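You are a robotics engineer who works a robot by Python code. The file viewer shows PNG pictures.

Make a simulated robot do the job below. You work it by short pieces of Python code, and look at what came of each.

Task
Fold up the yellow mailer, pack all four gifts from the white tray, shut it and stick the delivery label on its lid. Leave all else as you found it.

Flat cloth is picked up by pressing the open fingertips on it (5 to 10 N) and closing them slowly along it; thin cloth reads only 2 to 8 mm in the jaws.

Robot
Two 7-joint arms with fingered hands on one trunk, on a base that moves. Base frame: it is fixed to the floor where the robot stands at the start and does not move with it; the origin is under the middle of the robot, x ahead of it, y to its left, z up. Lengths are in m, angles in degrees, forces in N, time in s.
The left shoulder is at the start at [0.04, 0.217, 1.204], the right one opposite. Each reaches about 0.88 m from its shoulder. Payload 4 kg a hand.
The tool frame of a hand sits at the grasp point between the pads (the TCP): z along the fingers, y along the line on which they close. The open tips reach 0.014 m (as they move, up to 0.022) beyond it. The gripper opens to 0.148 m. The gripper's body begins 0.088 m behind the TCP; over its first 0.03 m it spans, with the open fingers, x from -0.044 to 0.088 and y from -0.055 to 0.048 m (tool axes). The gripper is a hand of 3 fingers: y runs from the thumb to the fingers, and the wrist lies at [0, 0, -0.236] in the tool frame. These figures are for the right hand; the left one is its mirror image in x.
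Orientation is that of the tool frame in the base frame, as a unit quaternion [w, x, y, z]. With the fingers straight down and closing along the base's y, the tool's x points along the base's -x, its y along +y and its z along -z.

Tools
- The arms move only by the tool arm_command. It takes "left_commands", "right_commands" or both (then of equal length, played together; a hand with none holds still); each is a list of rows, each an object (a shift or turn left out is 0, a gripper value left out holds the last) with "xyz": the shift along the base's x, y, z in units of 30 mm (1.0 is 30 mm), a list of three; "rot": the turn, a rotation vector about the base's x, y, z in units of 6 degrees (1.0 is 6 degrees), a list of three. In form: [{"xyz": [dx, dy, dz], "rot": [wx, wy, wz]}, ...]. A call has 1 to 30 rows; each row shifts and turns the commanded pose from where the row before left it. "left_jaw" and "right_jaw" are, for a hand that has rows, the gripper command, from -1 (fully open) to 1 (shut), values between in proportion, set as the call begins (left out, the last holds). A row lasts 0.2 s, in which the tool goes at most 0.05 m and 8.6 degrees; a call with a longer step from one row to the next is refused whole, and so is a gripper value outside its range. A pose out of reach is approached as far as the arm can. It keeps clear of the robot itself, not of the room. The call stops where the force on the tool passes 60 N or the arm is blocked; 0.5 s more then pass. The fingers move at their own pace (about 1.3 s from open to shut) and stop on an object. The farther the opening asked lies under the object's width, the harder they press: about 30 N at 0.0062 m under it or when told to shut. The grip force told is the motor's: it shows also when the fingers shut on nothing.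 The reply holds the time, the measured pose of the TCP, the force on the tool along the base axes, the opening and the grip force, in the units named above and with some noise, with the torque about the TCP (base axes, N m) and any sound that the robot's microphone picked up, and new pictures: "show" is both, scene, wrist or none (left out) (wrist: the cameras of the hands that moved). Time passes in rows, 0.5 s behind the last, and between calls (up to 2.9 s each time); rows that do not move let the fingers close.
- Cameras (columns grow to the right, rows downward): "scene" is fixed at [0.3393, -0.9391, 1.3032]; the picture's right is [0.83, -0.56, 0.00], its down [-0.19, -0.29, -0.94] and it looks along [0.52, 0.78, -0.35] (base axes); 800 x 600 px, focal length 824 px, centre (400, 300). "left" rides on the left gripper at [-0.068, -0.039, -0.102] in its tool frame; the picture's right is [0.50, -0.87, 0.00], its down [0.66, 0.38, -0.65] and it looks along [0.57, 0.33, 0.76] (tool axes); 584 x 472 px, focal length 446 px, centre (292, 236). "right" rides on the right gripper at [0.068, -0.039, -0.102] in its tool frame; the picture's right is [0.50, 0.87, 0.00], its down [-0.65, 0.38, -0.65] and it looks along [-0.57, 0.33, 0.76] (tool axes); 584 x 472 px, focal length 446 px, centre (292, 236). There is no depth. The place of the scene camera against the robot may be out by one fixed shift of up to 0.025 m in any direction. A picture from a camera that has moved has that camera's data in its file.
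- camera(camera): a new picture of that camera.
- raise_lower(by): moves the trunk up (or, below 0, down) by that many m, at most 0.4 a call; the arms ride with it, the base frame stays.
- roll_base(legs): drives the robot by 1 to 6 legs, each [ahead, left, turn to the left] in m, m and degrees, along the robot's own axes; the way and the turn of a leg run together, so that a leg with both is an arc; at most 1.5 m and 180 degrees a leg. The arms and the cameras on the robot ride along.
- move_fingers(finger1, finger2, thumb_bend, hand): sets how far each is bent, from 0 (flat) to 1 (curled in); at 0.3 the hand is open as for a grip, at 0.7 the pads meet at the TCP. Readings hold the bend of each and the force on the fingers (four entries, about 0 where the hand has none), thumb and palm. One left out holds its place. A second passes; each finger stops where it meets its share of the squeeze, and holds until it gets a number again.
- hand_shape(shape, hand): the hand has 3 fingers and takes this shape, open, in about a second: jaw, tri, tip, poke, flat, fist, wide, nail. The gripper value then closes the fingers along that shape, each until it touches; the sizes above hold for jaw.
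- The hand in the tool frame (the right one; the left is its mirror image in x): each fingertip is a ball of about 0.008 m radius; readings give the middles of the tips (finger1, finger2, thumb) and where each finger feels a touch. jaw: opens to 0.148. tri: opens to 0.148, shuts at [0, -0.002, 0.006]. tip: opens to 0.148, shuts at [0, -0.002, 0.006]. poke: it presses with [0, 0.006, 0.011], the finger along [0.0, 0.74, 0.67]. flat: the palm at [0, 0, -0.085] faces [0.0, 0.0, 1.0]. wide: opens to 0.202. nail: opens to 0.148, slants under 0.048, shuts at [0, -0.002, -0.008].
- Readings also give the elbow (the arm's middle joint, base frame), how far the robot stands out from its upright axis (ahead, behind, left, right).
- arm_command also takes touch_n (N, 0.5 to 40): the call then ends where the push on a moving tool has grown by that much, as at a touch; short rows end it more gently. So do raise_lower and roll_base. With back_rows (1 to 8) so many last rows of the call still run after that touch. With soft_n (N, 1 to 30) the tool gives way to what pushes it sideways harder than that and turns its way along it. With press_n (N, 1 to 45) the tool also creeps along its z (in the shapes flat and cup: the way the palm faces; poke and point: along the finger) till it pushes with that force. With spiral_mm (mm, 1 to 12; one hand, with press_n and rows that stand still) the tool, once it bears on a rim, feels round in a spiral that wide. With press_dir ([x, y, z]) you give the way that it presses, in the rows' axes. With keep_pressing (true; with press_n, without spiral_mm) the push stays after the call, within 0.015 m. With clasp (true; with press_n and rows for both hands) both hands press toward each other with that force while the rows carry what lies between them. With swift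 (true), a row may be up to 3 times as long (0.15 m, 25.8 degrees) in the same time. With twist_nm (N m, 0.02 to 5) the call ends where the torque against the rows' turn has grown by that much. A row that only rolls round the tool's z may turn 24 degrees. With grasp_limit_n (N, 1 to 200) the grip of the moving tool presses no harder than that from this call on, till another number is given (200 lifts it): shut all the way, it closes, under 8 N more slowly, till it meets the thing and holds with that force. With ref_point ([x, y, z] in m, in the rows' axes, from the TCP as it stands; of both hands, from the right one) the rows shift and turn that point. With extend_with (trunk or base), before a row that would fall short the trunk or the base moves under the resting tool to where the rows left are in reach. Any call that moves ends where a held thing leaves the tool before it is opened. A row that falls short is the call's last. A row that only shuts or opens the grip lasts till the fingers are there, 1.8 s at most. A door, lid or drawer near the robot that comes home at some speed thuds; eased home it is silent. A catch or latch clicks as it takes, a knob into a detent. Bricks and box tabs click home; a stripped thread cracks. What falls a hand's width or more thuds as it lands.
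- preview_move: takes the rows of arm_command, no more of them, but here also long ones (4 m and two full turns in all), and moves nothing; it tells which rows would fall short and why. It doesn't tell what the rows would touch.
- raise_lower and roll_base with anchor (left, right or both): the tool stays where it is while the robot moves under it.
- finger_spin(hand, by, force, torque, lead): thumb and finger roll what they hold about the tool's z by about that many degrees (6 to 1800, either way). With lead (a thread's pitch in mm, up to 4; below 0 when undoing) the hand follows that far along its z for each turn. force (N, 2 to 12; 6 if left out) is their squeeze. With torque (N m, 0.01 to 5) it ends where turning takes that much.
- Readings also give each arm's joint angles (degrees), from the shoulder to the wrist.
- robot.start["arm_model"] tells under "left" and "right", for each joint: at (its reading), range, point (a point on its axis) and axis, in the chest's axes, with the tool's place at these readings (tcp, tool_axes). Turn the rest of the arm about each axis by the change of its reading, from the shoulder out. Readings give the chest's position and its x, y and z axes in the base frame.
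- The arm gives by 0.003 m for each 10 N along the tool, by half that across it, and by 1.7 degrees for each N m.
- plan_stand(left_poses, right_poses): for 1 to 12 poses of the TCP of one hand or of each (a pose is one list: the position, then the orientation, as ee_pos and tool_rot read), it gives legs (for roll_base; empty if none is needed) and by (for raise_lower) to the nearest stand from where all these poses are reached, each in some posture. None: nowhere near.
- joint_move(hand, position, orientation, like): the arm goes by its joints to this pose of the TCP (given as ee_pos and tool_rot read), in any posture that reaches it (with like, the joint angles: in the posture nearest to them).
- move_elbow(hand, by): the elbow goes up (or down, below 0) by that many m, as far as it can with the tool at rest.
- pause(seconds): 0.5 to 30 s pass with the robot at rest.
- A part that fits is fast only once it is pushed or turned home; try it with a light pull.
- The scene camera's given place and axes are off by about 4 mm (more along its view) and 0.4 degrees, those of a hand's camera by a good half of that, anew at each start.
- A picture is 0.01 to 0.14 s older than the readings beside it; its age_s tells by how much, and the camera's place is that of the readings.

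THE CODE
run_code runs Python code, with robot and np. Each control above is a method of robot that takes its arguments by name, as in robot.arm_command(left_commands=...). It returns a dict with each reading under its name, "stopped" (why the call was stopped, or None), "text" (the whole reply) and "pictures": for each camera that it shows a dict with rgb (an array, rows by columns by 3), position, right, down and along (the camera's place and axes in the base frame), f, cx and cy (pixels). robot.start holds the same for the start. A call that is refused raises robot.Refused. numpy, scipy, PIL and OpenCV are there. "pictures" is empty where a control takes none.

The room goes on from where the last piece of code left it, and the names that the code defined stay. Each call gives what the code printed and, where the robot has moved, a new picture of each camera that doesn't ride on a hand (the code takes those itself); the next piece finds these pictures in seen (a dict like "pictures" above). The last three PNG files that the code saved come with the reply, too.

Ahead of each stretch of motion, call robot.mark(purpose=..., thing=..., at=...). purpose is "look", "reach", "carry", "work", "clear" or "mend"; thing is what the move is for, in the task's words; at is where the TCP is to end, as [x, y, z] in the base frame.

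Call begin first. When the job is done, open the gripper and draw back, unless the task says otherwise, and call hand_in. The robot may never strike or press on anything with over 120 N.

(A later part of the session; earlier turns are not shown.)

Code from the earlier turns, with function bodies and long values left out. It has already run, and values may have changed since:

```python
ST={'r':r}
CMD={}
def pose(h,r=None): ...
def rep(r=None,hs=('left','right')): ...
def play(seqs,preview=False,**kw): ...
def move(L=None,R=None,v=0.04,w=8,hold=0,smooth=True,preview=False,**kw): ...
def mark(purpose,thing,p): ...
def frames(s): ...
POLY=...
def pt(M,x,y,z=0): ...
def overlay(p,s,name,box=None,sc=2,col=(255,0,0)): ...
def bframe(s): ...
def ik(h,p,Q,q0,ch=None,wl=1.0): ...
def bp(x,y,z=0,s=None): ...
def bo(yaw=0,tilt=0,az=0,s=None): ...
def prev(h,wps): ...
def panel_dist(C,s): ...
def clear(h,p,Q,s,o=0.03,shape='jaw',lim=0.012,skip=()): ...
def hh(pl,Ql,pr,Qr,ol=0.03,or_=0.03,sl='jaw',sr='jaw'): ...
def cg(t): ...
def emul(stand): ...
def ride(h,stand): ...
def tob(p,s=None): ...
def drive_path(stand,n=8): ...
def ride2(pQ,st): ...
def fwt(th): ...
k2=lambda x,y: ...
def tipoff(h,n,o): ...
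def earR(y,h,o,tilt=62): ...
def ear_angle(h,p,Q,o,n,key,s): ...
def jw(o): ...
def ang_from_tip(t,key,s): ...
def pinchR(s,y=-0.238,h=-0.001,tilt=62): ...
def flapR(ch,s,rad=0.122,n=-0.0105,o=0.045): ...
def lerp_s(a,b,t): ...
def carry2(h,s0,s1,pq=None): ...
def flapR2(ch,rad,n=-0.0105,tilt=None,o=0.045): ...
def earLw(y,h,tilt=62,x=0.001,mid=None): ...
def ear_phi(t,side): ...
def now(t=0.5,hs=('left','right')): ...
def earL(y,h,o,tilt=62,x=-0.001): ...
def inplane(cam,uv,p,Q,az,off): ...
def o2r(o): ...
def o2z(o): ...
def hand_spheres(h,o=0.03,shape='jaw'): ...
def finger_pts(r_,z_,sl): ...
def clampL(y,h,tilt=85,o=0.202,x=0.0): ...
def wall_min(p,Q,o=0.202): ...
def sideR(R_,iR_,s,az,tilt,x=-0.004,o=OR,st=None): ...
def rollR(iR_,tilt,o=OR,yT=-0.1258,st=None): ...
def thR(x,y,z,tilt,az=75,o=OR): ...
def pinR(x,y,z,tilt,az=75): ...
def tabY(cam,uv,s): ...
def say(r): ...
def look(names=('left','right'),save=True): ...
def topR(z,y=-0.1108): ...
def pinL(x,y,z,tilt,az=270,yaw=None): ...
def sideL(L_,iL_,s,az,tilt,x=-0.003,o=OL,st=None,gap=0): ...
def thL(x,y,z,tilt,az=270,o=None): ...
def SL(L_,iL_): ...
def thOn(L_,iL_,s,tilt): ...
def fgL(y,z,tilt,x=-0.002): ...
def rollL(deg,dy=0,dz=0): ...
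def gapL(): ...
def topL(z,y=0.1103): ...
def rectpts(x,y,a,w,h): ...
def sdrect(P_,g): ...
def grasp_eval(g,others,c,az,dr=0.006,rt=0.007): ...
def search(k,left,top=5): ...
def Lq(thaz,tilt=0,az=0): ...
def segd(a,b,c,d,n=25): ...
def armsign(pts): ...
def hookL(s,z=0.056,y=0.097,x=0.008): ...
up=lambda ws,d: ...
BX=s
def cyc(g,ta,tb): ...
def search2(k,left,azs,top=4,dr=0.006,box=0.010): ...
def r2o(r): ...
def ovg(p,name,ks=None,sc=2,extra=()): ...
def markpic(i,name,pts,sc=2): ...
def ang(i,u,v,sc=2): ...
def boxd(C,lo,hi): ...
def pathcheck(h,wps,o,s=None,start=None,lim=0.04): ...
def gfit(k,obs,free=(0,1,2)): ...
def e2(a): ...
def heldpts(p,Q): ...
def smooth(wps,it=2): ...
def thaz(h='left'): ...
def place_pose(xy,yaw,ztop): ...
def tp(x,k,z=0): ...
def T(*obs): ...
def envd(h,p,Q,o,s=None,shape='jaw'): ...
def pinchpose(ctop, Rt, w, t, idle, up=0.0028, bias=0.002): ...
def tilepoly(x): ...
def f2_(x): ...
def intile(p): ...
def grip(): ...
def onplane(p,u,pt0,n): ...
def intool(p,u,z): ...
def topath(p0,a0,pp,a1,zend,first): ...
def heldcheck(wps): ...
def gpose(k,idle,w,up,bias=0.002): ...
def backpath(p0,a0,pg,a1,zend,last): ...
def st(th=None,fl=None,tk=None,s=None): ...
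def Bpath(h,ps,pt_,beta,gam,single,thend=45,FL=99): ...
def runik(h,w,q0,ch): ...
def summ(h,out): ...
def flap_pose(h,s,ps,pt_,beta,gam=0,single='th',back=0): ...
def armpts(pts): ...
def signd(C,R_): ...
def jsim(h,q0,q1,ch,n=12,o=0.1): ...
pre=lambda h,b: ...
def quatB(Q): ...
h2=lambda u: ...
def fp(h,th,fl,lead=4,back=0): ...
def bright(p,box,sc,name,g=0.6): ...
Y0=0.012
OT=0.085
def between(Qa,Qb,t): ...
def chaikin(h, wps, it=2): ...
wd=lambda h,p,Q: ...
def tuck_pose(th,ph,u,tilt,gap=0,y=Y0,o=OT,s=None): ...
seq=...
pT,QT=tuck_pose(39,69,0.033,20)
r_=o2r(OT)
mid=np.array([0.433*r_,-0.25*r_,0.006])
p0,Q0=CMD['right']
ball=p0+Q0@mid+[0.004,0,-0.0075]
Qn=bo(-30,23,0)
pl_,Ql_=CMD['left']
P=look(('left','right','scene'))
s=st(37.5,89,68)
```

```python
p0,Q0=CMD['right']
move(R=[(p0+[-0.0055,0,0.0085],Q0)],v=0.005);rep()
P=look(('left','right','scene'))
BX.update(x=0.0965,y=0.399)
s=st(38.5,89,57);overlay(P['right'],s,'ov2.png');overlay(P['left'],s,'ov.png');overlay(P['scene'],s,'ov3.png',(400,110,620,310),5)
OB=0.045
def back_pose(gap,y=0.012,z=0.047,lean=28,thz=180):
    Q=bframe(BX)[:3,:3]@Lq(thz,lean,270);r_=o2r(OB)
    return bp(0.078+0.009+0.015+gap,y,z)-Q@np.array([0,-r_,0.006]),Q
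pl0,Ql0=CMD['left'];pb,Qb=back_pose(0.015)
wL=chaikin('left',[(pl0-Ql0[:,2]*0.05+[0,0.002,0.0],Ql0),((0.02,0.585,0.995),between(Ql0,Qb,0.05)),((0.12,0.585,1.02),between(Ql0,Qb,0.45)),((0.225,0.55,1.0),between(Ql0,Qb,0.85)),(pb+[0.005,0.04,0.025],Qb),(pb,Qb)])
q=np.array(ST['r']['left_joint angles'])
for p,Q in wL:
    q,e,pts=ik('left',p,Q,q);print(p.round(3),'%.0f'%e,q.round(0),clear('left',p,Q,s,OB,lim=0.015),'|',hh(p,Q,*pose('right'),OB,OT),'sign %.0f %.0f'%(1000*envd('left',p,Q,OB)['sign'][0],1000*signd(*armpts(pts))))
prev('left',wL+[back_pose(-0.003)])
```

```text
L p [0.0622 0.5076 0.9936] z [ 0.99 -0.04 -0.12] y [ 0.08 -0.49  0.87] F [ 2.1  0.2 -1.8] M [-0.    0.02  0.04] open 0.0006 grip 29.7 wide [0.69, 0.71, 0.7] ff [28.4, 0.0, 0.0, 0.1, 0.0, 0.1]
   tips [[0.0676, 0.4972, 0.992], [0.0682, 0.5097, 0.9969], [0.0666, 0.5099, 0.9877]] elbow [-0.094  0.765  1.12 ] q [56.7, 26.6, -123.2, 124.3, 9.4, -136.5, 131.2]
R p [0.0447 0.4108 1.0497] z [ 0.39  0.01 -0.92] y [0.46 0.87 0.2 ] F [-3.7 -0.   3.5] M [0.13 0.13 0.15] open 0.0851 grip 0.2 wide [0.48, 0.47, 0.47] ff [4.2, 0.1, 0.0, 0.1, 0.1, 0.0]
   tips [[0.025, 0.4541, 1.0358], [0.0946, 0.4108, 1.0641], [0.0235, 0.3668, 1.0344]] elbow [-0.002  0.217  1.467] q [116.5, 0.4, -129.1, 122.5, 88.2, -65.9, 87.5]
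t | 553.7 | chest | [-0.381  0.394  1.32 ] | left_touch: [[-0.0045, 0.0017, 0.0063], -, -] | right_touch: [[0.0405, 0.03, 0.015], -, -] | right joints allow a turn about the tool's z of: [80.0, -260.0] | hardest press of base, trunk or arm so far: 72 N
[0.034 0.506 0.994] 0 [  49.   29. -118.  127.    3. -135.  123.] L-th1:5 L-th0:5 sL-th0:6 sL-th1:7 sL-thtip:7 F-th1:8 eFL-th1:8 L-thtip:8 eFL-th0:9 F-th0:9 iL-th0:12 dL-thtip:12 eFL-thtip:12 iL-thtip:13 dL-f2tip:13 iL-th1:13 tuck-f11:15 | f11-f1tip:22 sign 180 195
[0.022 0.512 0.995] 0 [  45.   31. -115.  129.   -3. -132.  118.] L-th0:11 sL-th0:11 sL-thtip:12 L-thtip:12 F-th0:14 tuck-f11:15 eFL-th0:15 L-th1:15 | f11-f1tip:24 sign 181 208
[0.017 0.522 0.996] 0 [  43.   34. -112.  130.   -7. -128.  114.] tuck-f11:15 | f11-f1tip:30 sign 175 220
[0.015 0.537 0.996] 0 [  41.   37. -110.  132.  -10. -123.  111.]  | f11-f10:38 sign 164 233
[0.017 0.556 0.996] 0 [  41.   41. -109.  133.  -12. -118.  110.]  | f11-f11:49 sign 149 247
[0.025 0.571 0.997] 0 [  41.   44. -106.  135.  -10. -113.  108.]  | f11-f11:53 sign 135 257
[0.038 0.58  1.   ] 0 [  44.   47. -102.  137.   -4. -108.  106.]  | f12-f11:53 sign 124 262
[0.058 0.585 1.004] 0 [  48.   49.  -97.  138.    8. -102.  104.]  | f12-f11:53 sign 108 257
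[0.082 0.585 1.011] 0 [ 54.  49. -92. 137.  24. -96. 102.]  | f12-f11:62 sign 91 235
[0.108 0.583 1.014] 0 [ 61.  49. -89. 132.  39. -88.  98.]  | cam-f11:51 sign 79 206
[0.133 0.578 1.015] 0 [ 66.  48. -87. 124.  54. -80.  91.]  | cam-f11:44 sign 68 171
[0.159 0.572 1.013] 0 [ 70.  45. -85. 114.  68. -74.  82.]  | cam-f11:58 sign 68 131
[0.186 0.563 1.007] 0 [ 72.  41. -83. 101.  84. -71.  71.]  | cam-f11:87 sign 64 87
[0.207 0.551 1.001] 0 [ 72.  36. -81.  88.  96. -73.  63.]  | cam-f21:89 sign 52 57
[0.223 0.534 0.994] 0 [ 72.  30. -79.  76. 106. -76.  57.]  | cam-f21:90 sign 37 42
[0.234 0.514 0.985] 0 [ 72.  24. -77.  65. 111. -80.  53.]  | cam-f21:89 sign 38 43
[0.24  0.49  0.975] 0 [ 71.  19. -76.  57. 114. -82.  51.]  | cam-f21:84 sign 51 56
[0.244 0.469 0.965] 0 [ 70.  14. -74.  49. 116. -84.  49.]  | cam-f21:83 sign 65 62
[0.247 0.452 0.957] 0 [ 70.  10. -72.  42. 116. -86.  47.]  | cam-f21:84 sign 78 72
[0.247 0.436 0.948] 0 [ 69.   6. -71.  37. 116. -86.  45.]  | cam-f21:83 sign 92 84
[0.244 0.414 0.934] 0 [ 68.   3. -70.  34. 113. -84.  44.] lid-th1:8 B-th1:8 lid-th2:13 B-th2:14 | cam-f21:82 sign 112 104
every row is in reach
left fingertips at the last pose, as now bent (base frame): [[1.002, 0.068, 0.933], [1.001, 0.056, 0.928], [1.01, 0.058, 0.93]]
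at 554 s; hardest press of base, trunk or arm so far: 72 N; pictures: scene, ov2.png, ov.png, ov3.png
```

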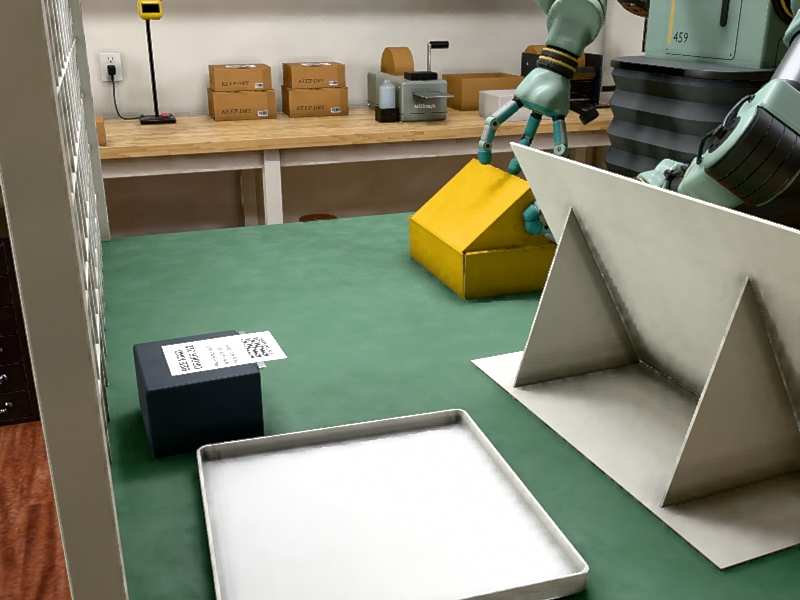

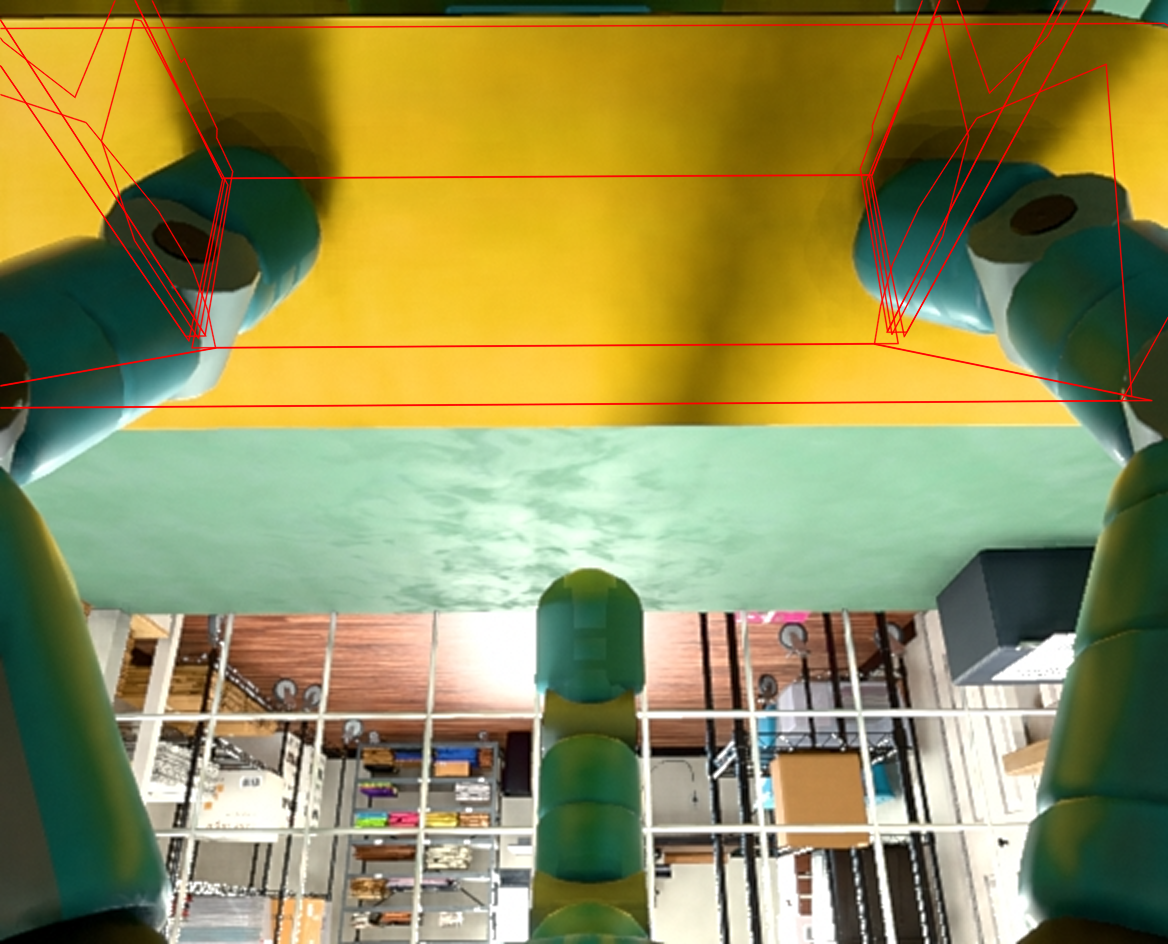

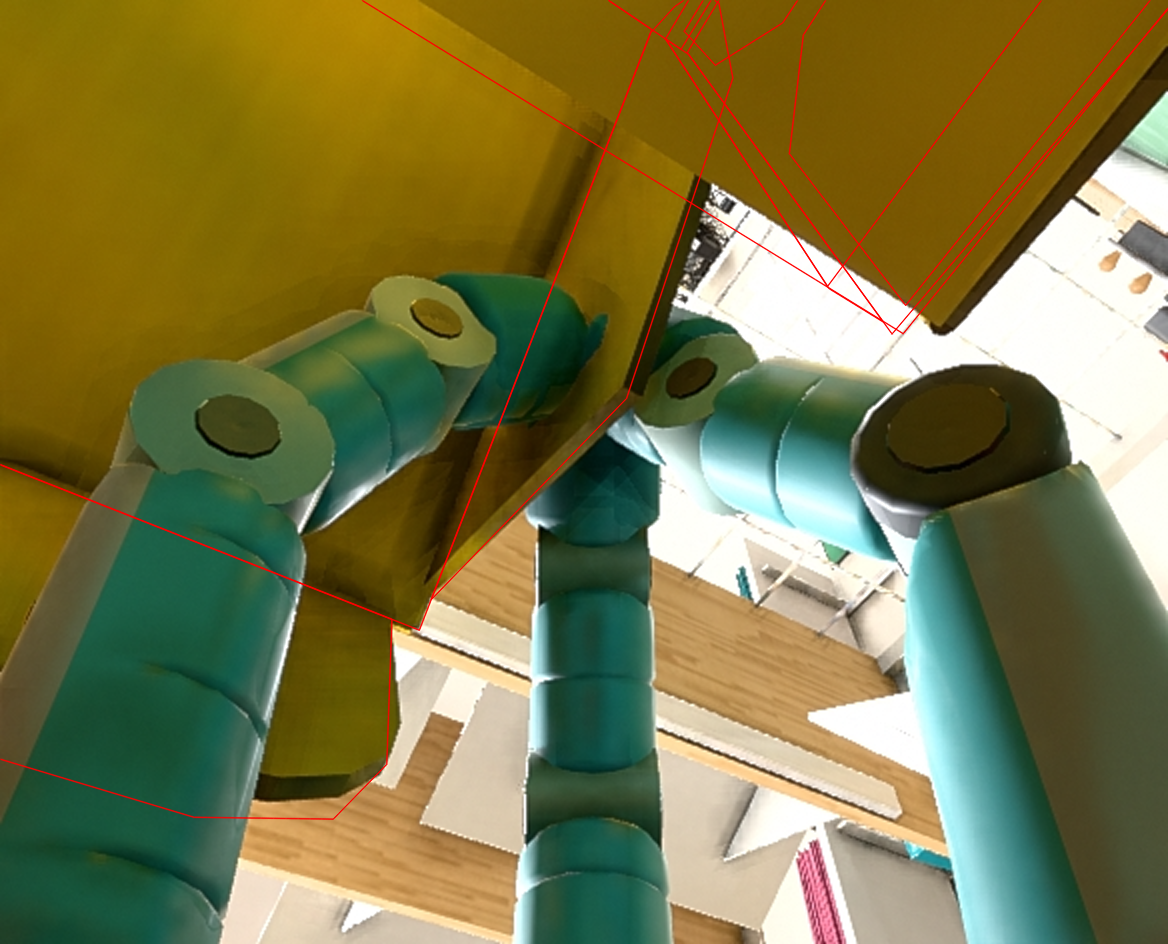

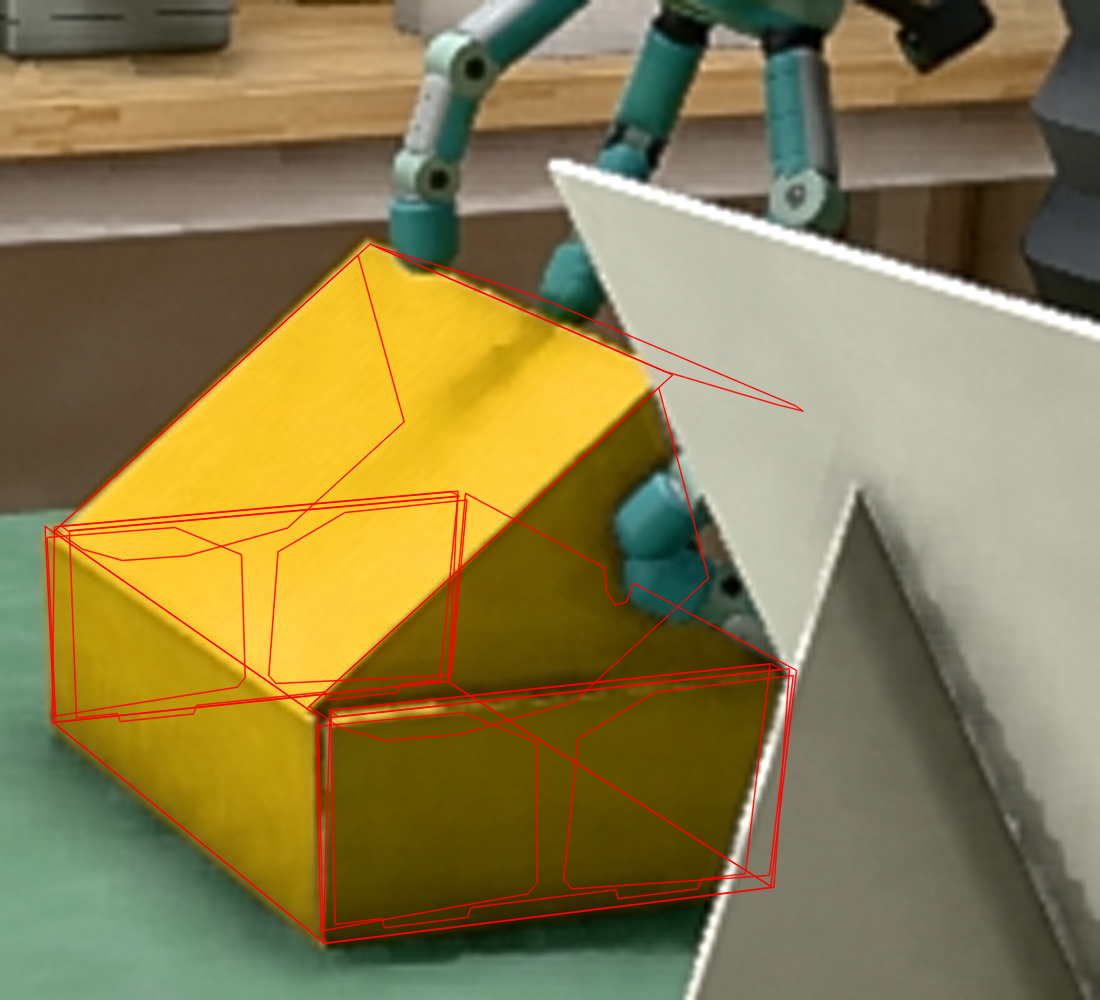

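```python
mark('clear','left dust flap of the mailer',CMD['left'][0])
OB=0.04
play({'left':[CMD['left']]},left_jaw=jw(OB));rep()
P=look(('left','right','scene'));s=st(38,89,57);overlay(P['right'],s,'ov2.png');overlay(P['left'],s,'ov.png');overlay(P['scene'],s,'ov3.png',(400,110,620,310),5)
pb,Qb=back_pose(0.014)
wL=chaikin('left',[(pl0-Ql0[:,2]*0.05+[0,0.003,0.002],Ql0),((0.02,0.585,0.995),between(Ql0,Qb,0.05)),((0.125,0.58,1.025),between(Ql0,Qb,0.42)),((0.23,0.52,1.015),between(Ql0,Qb,0.8)),(pb+[0.004,0.03,0.025],Qb),(pb,Qb)])
q=np.array(ST['r']['left_joint angles'])
for p,Q in wL:
    q,e,pts=ik('left',p,Q,q);print(p.round(3),'%.0f'%e,clear('left',p,Q,s,OB,lim=0.015),'|',hh(p,Q,*pose('right'),OB,OT),'sign %.0f %.0f'%(1000*envd('left',p,Q,OB)['sign'][0],1000*signd(*armpts(pts))))
prev('left',wL+[back_pose(-0.003)])
```

```text
L p [0.0611 0.5062 0.9908] z [ 0.99 -0.04 -0.12] y [ 0.08 -0.49  0.87] F [ 0.3 -0.1  0.9] M [-0.04 -0.02  0.01] open 0.0404 grip 0.0 wide [0.59, 0.59, 0.59] ff [0.0, 0.0, 0.0, 0.0, 0.1, 0.0]
   tips [[0.0659, 0.4777, 0.9908], [0.0704, 0.5211, 1.0141], [0.065, 0.5197, 0.9656]] elbow [-0.091  0.765  1.12 ] q [56.5, 26.5, -123.2, 124.2, 9.5, -136.4, 131.2]
R p [0.0467 0.4106 1.0512] z [ 0.39  0.   -0.92] y [0.46 0.86 0.2 ] F [0.8 0.7 1.9] M [0.13 0.05 0.03] open 0.0849 grip 0.1 wide [0.47, 0.47, 0.47] ff [2.1, 0.0, 0.0, 0.0, 0.1, 0.0]
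   tips [[0.0265, 0.4535, 1.0367], [0.0965, 0.4103, 1.0658], [0.0261, 0.367, 1.0356]] elbow [-0.002  0.217  1.467] q [116.5, 0.3, -129.2, 122.2, 88.3, -66.1, 87.7]
t | 555.7 | chest | [-0.381  0.394  1.32 ] | left_mean force: [-0.66, -0.01, -0.12] | right_mean force: [1.12, -0.61, 2.34] | right_touch: [[0.0473, 0.0207, 0.015], -, -] | left joints allow a turn about the tool's z of: [340.0, -150.0] | hardest press of base, trunk or arm so far: 72 N
[0.034 0.507 0.995] 0 L-th1:6 L-th0:6 sL-th0:7 sL-th1:7 F-th1:9 eFL-th1:9 dL-thtip:9 sL-thtip:10 F-th0:10 eFL-th0:10 L-thtip:11 tuck-f11:12 dL-f2tip:13 dL-th0:13 iL-th0:13 iL-th1:14 iL-thtip:15 | f11-f1tip:23 sign 181 196
[0.022 0.513 0.997] 0 tuck-f11:12 L-th0:13 sL-th0:13 sL-thtip:14 L-thtip:15 | f11-f1tip:26 sign 181 209
[0.017 0.523 0.997] 0 tuck-f11:12 tuck-f10:13 | f11-f1tip:32 sign 176 221
[0.015 0.538 0.997] 0 tuck-f11:14 | f11-f10:40 sign 165 233
[0.017 0.557 0.996] 0  | f11-f11:51 sign 149 247
[0.025 0.57  0.998] 0  | f11-f11:55 sign 136 257
[0.039 0.579 1.001] 0  | f12-f11:53 sign 125 261
[0.059 0.583 1.006] 0  | f12-f11:52 sign 111 257
[0.086 0.582 1.014] 0  | f12-f11:59 sign 95 235
[0.112 0.577 1.019] 0  | cam-f11:46 sign 86 209
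[0.138 0.569 1.021] 0  | cam-f11:34 sign 79 179
[0.164 0.558 1.021] 0  | cam-f11:45 sign 84 145
[0.191 0.542 1.019] 0  | cam-f21:69 sign 88 110
[0.211 0.526 1.013] 0  | cam-f21:63 sign 82 86
[0.226 0.509 1.005] 0  | cam-f21:65 sign 70 74
[0.236 0.491 0.994] 0  | cam-f21:69 sign 67 72
[0.239 0.472 0.98 ] 0  | cam-f21:70 sign 71 71
[0.242 0.456 0.968] 0  | cam-f21:73 sign 79 73
[0.243 0.443 0.958] 0  | cam-f21:76 sign 87 79
[0.243 0.431 0.948] 0 lid-th1:14 B-th1:14 | cam-f21:77 sign 96 88
[0.241 0.414 0.934] 0 lid-th1:7 B-th1:7 lid-th2:11 B-th2:12 | cam-f21:78 sign 111 102
every row is in reach
left fingertips at the last pose, as now bent (base frame): [[0.998, 0.083, 0.941], [0.987, 0.041, 0.918], [1.033, 0.052, 0.929]]
at 556 s; hardest press of base, trunk or arm so far: 72 N; pictures: scene, ov2.png, ov.png, ov3.png
```

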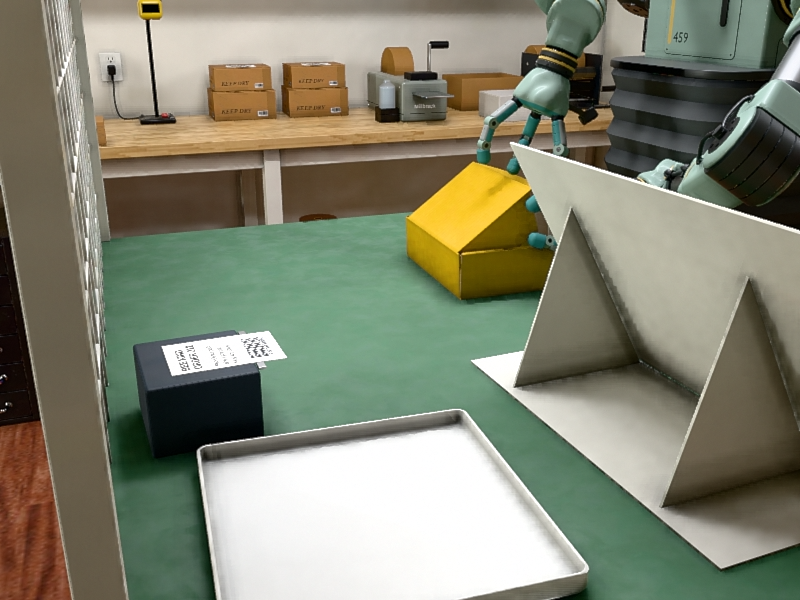

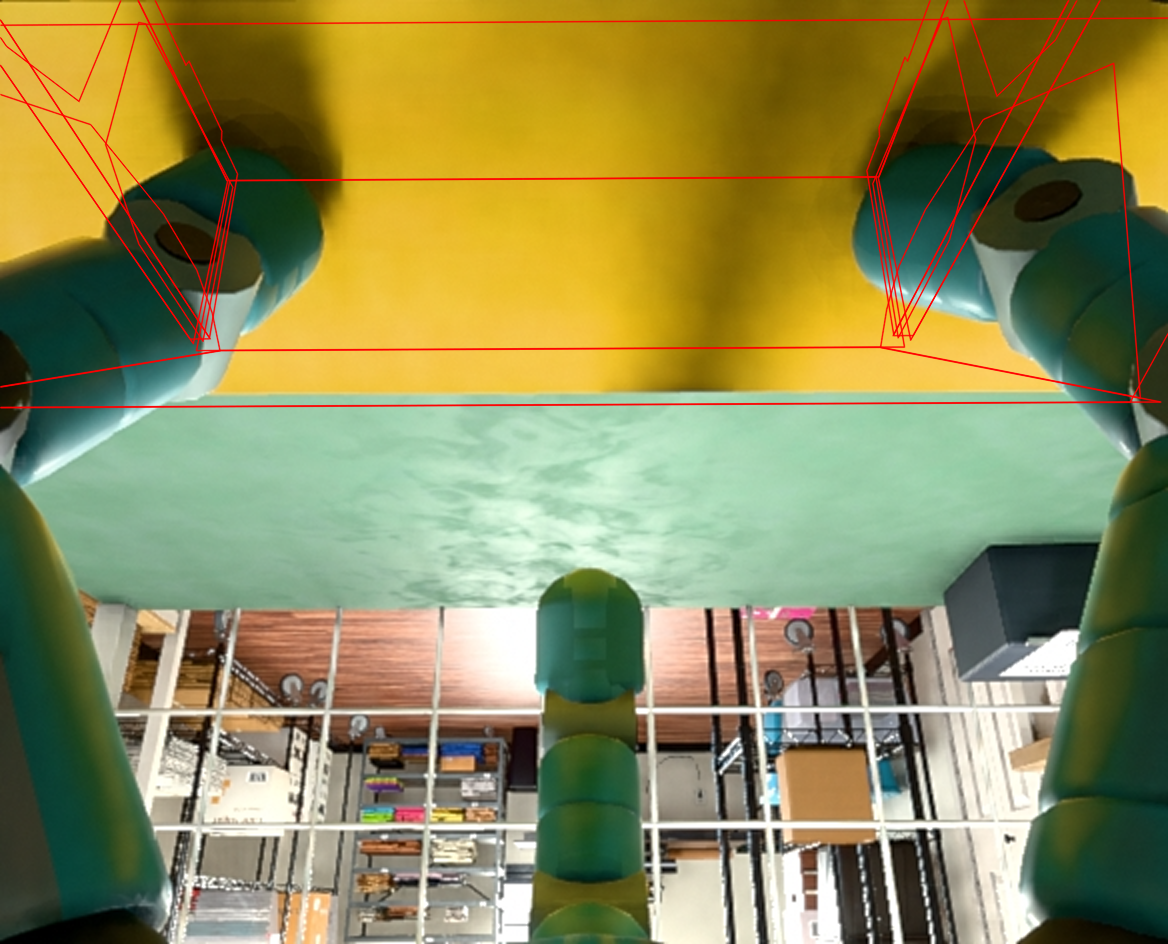

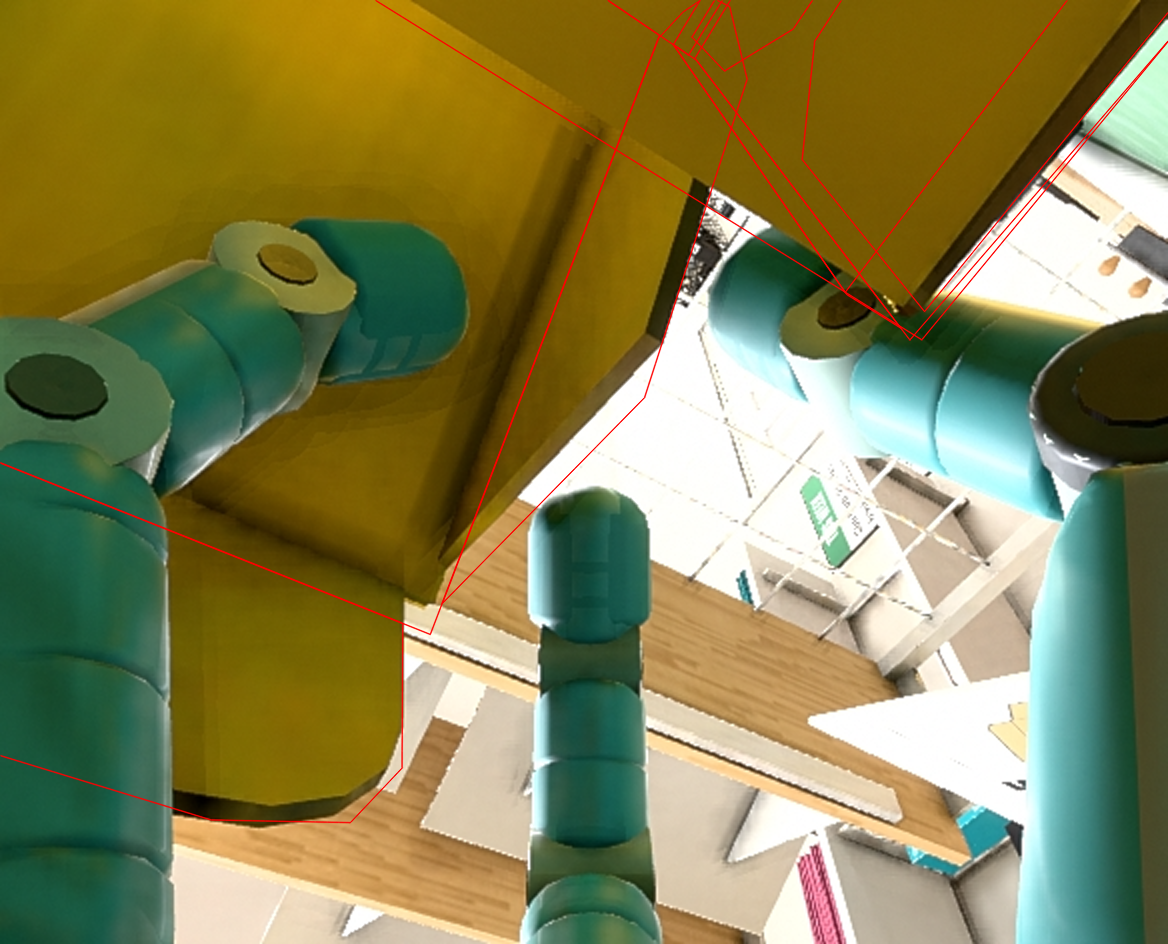

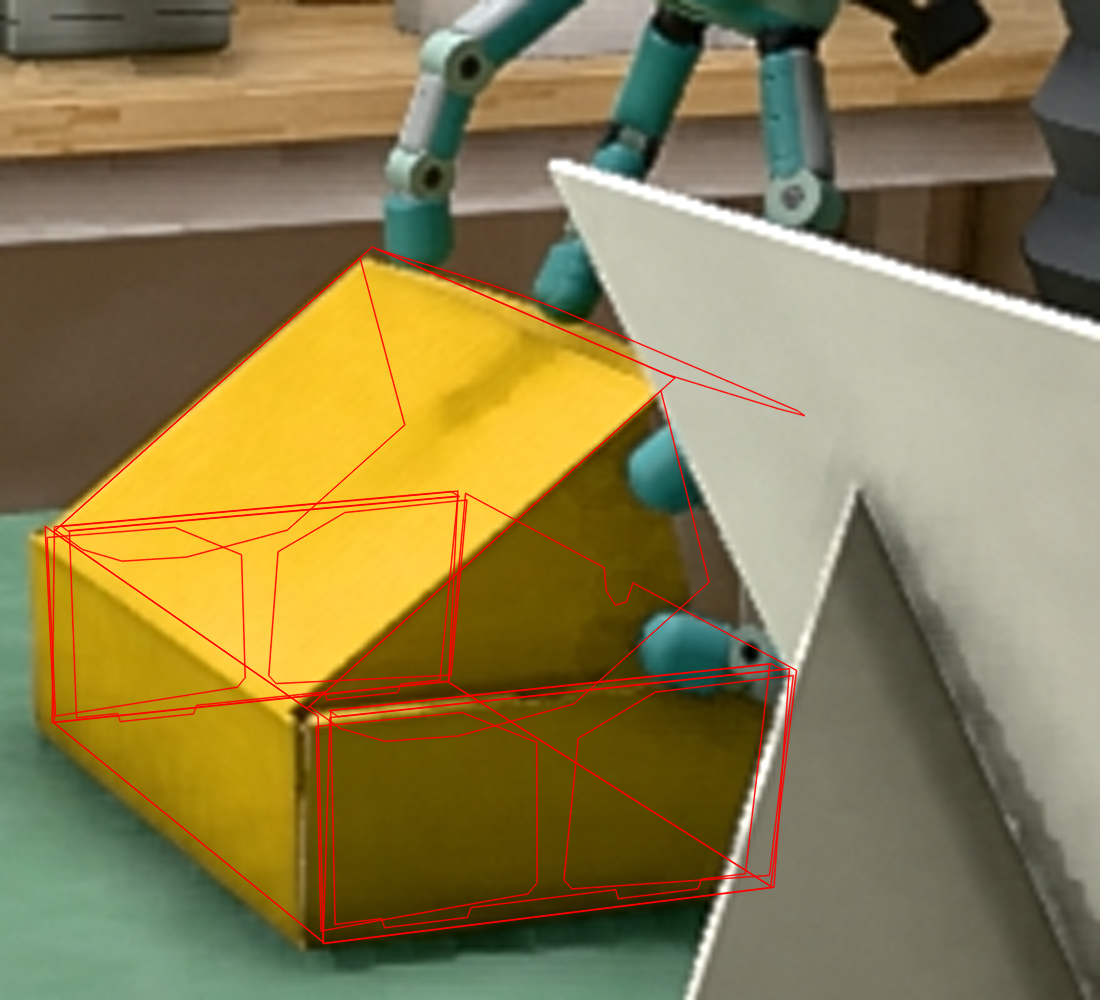

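```python
BX.update(x=0.1025,y=0.399)
s=st(36.5,89,51)
pb,Qb=back_pose(0.013)
wL=chaikin('left',[(pl0-Ql0[:,2]*0.05+[0,0.003,0.002],Ql0),((0.02,0.585,0.995),between(Ql0,Qb,0.05)),((0.125,0.58,1.025),between(Ql0,Qb,0.42)),((0.235,0.52,1.015),between(Ql0,Qb,0.8)),(pb+[0.004,0.03,0.025],Qb),(pb,Qb)])
prev('left',wL+[back_pose(-0.003)])
mark('reach','back wall of the mailer',pb)
move(L=wL,v=0.028,w=7.5,hold=1);rep()
P=look(('left','right','scene'));overlay(P['right'],s,'ov2.png');overlay(P['left'],s,'ov.png');overlay(P['scene'],s,'ov3.png',(340,90,600,310),4)
```

```text
every row is in reach
left fingertips at the last pose, as now bent (base frame): [[0.992, 0.085, 0.941], [0.981, 0.043, 0.918], [1.027, 0.054, 0.929]]
L p [0.2454 0.4143 0.9354] z [ 0.   -0.47 -0.88] y [1. 0. 0.] F [0.1 0.5 0.2] M [ 0.01  0.02 -0.03] open 0.0404 grip 0.1 wide [0.59, 0.59, 0.59] ff [0.0, 0.1, 0.0, 0.0, 0.0, 0.0]
   tips [[0.2597, 0.39, 0.9415], [0.2592, 0.4338, 0.9186], [0.2172, 0.4114, 0.9297]] elbow [-0.003  0.637  1.239] q [78.0, 6.0, -104.7, 39.9, 140.7, -68.0, 38.2]
R p [0.0466 0.4104 1.051 ] z [ 0.39  0.   -0.92] y [0.46 0.86 0.2 ] F [-0.8  1.1  1.8] M [ 0.04  0.04 -0.03] open 0.085 grip 0.1 wide [0.47, 0.47, 0.47] ff [1.0, 0.0, 0.0, 0.0, 0.9, 0.1]
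   tips [[0.0264, 0.4533, 1.0365], [0.0965, 0.4101, 1.0656], [0.0255, 0.3666, 1.0346]] elbow [-0.001  0.217  1.466] q [116.4, 0.1, -129.3, 122.4, 88.2, -66.3, 88.3]
t | 561.2 | chest | [-0.38   0.393  1.321] | right_touch: [[0.0449, 0.0206, 0.0149], -, [0.0053, -0.0549, 0.0145]] | left joints allow a turn about the tool's z of: [220.0, -140.0] | hardest press of base, trunk or arm so far: 72 N
at 561 s; hardest press of base, trunk or arm so far: 72 N; pictures: scene, ov2.png, ov.png, ov3.png
```

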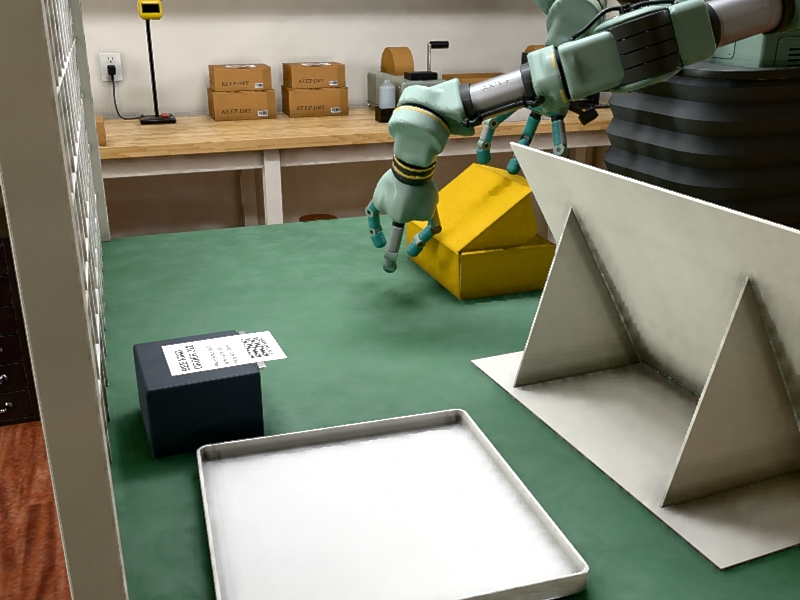

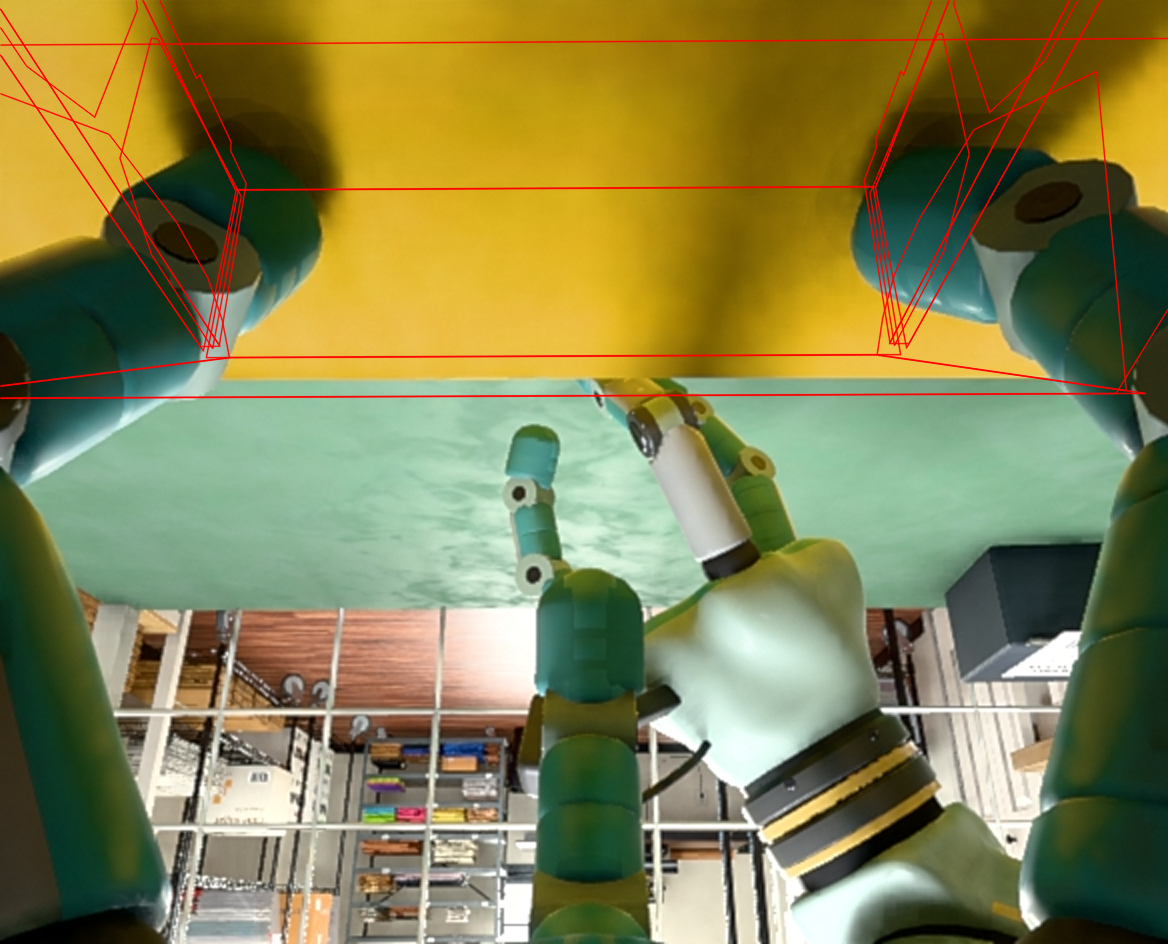

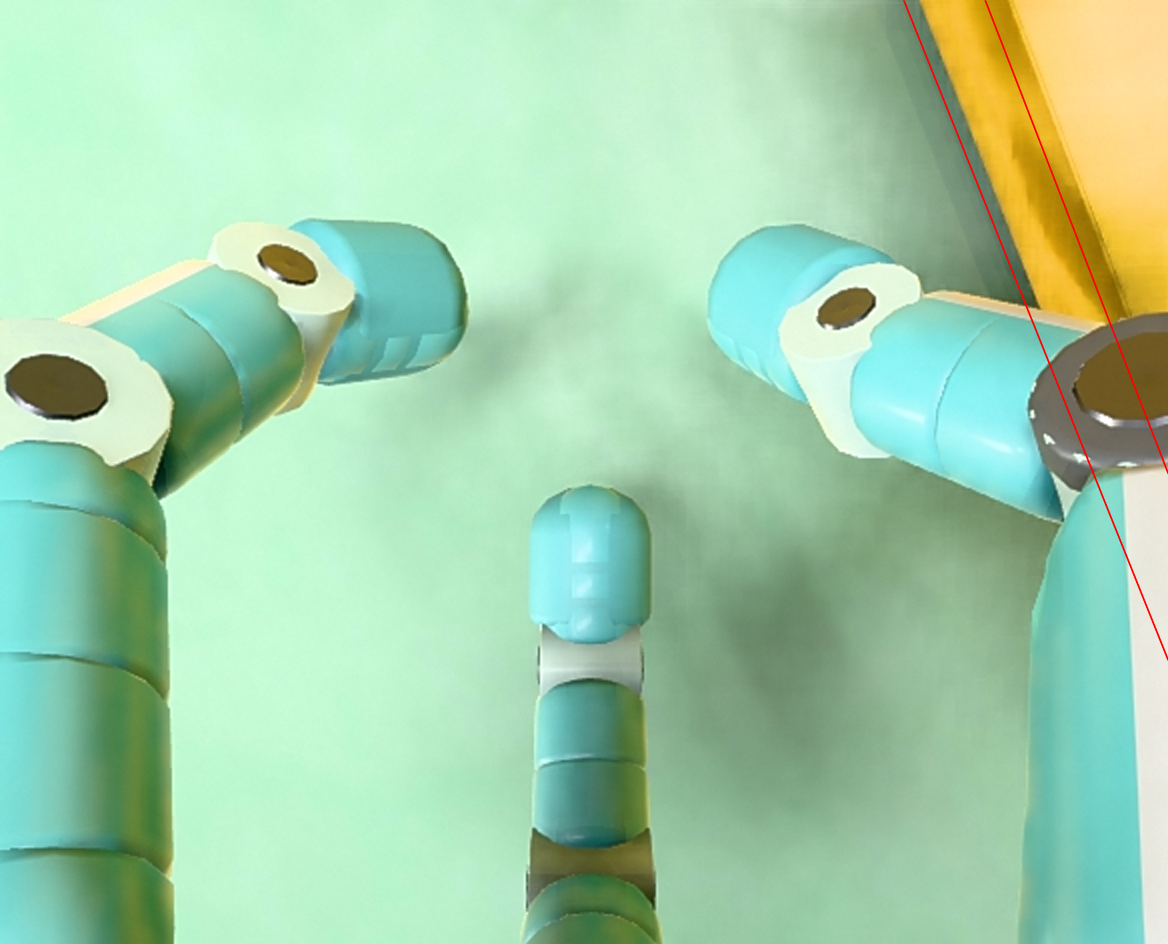

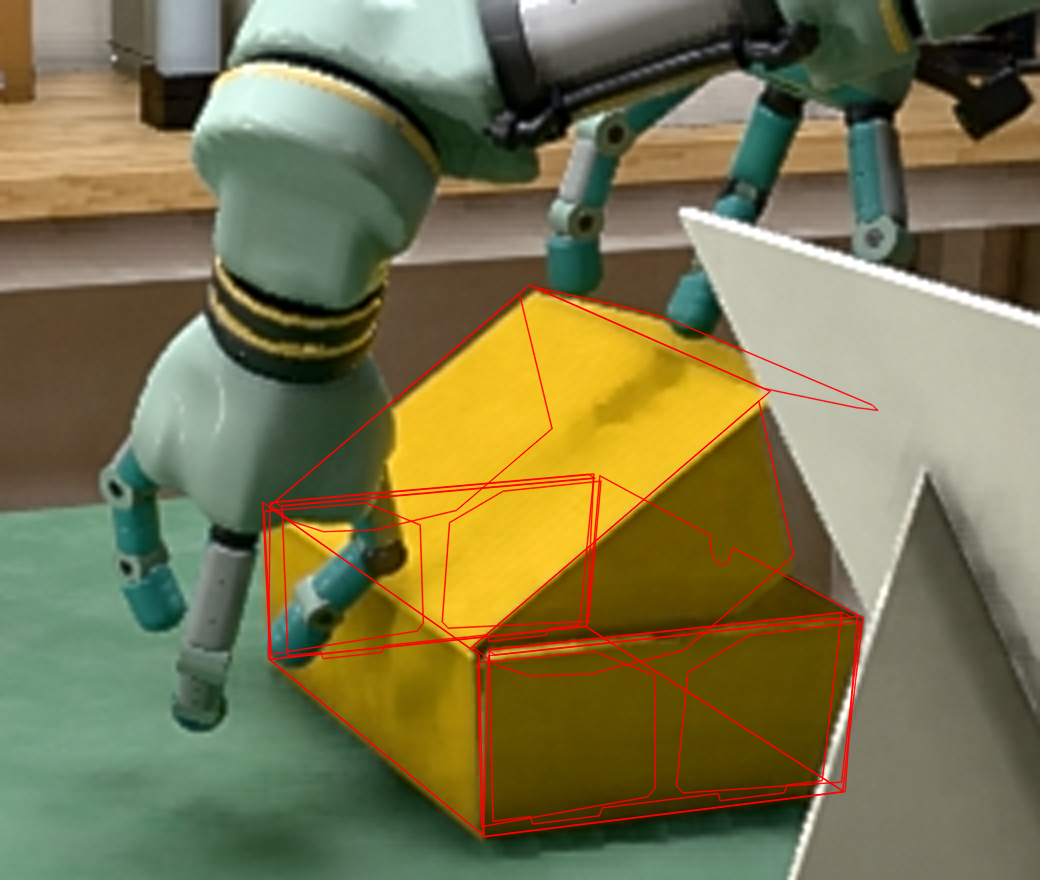

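```python
p0,Q0=CMD['left']
seq=[(p0+[-x,0,-min(x*2,0.007)],Q0) for x in(0.003,0.006,0.009,0.012,0.015,0.018,0.021)]
play({'left':seq},touch_n=1.6);rep()
P=look(('left','right','scene'));overlay(P['right'],s,'ov2.png');overlay(P['left'],s,'ov.png');overlay(P['scene'],s,'ov3.png',(340,90,600,310),4)
```

```text
L p [0.2358 0.4154 0.9278] z [ 0.   -0.47 -0.88] y [ 1. -0.  0.] F [ 1.2 -0.4  0.9] M [0.04 0.02 0.01] open 0.0415 grip 0.1 wide [0.59, 0.59, 0.59] ff [0.0, 0.1, 0.1, 0.0, 0.7, 0.1]
   tips [[0.2501, 0.3911, 0.9338], [0.2496, 0.4349, 0.9109], [0.2077, 0.4125, 0.9222]] elbow [-0.004  0.649  1.238] q [77.7, 7.5, -105.1, 43.6, 138.8, -65.7, 39.3]
R p [0.0473 0.4108 1.0519] z [ 0.39  0.   -0.92] y [0.46 0.86 0.2 ] F [-1.  -0.1  2.7] M [0.06 0.06 0.03] open 0.0853 grip 0.1 wide [0.47, 0.47, 0.47] ff [1.7, 0.0, 0.1, 0.0, 0.1, 0.0]
   tips [[0.0261, 0.455, 1.0362], [0.0971, 0.4105, 1.0664], [0.0257, 0.3679, 1.0362]] elbow [-0.001  0.215  1.467] q [116.5, 0.3, -129.2, 122.6, 88.1, -66.3, 88.3]
t | 562.8 | chest | [-0.381  0.392  1.321] | left_touch: [-, -, [0.0032, -0.0562, -0.0249]] | right_touch: [[0.0474, 0.0213, 0.0146], -, -] | left joints allow a turn about the tool's z of: [220.0, -140.0] | hardest press of base, trunk or arm so far: 72 N | stopped in row 5 (left hand): the force on the tool changed by as much as was asked; the commanded pose now lies on the row's line, as far along as the tool got
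at 563 s; hardest press of base, trunk or arm so far: 72 N; pictures: scene, ov2.png, ov.png, ov3.png
```

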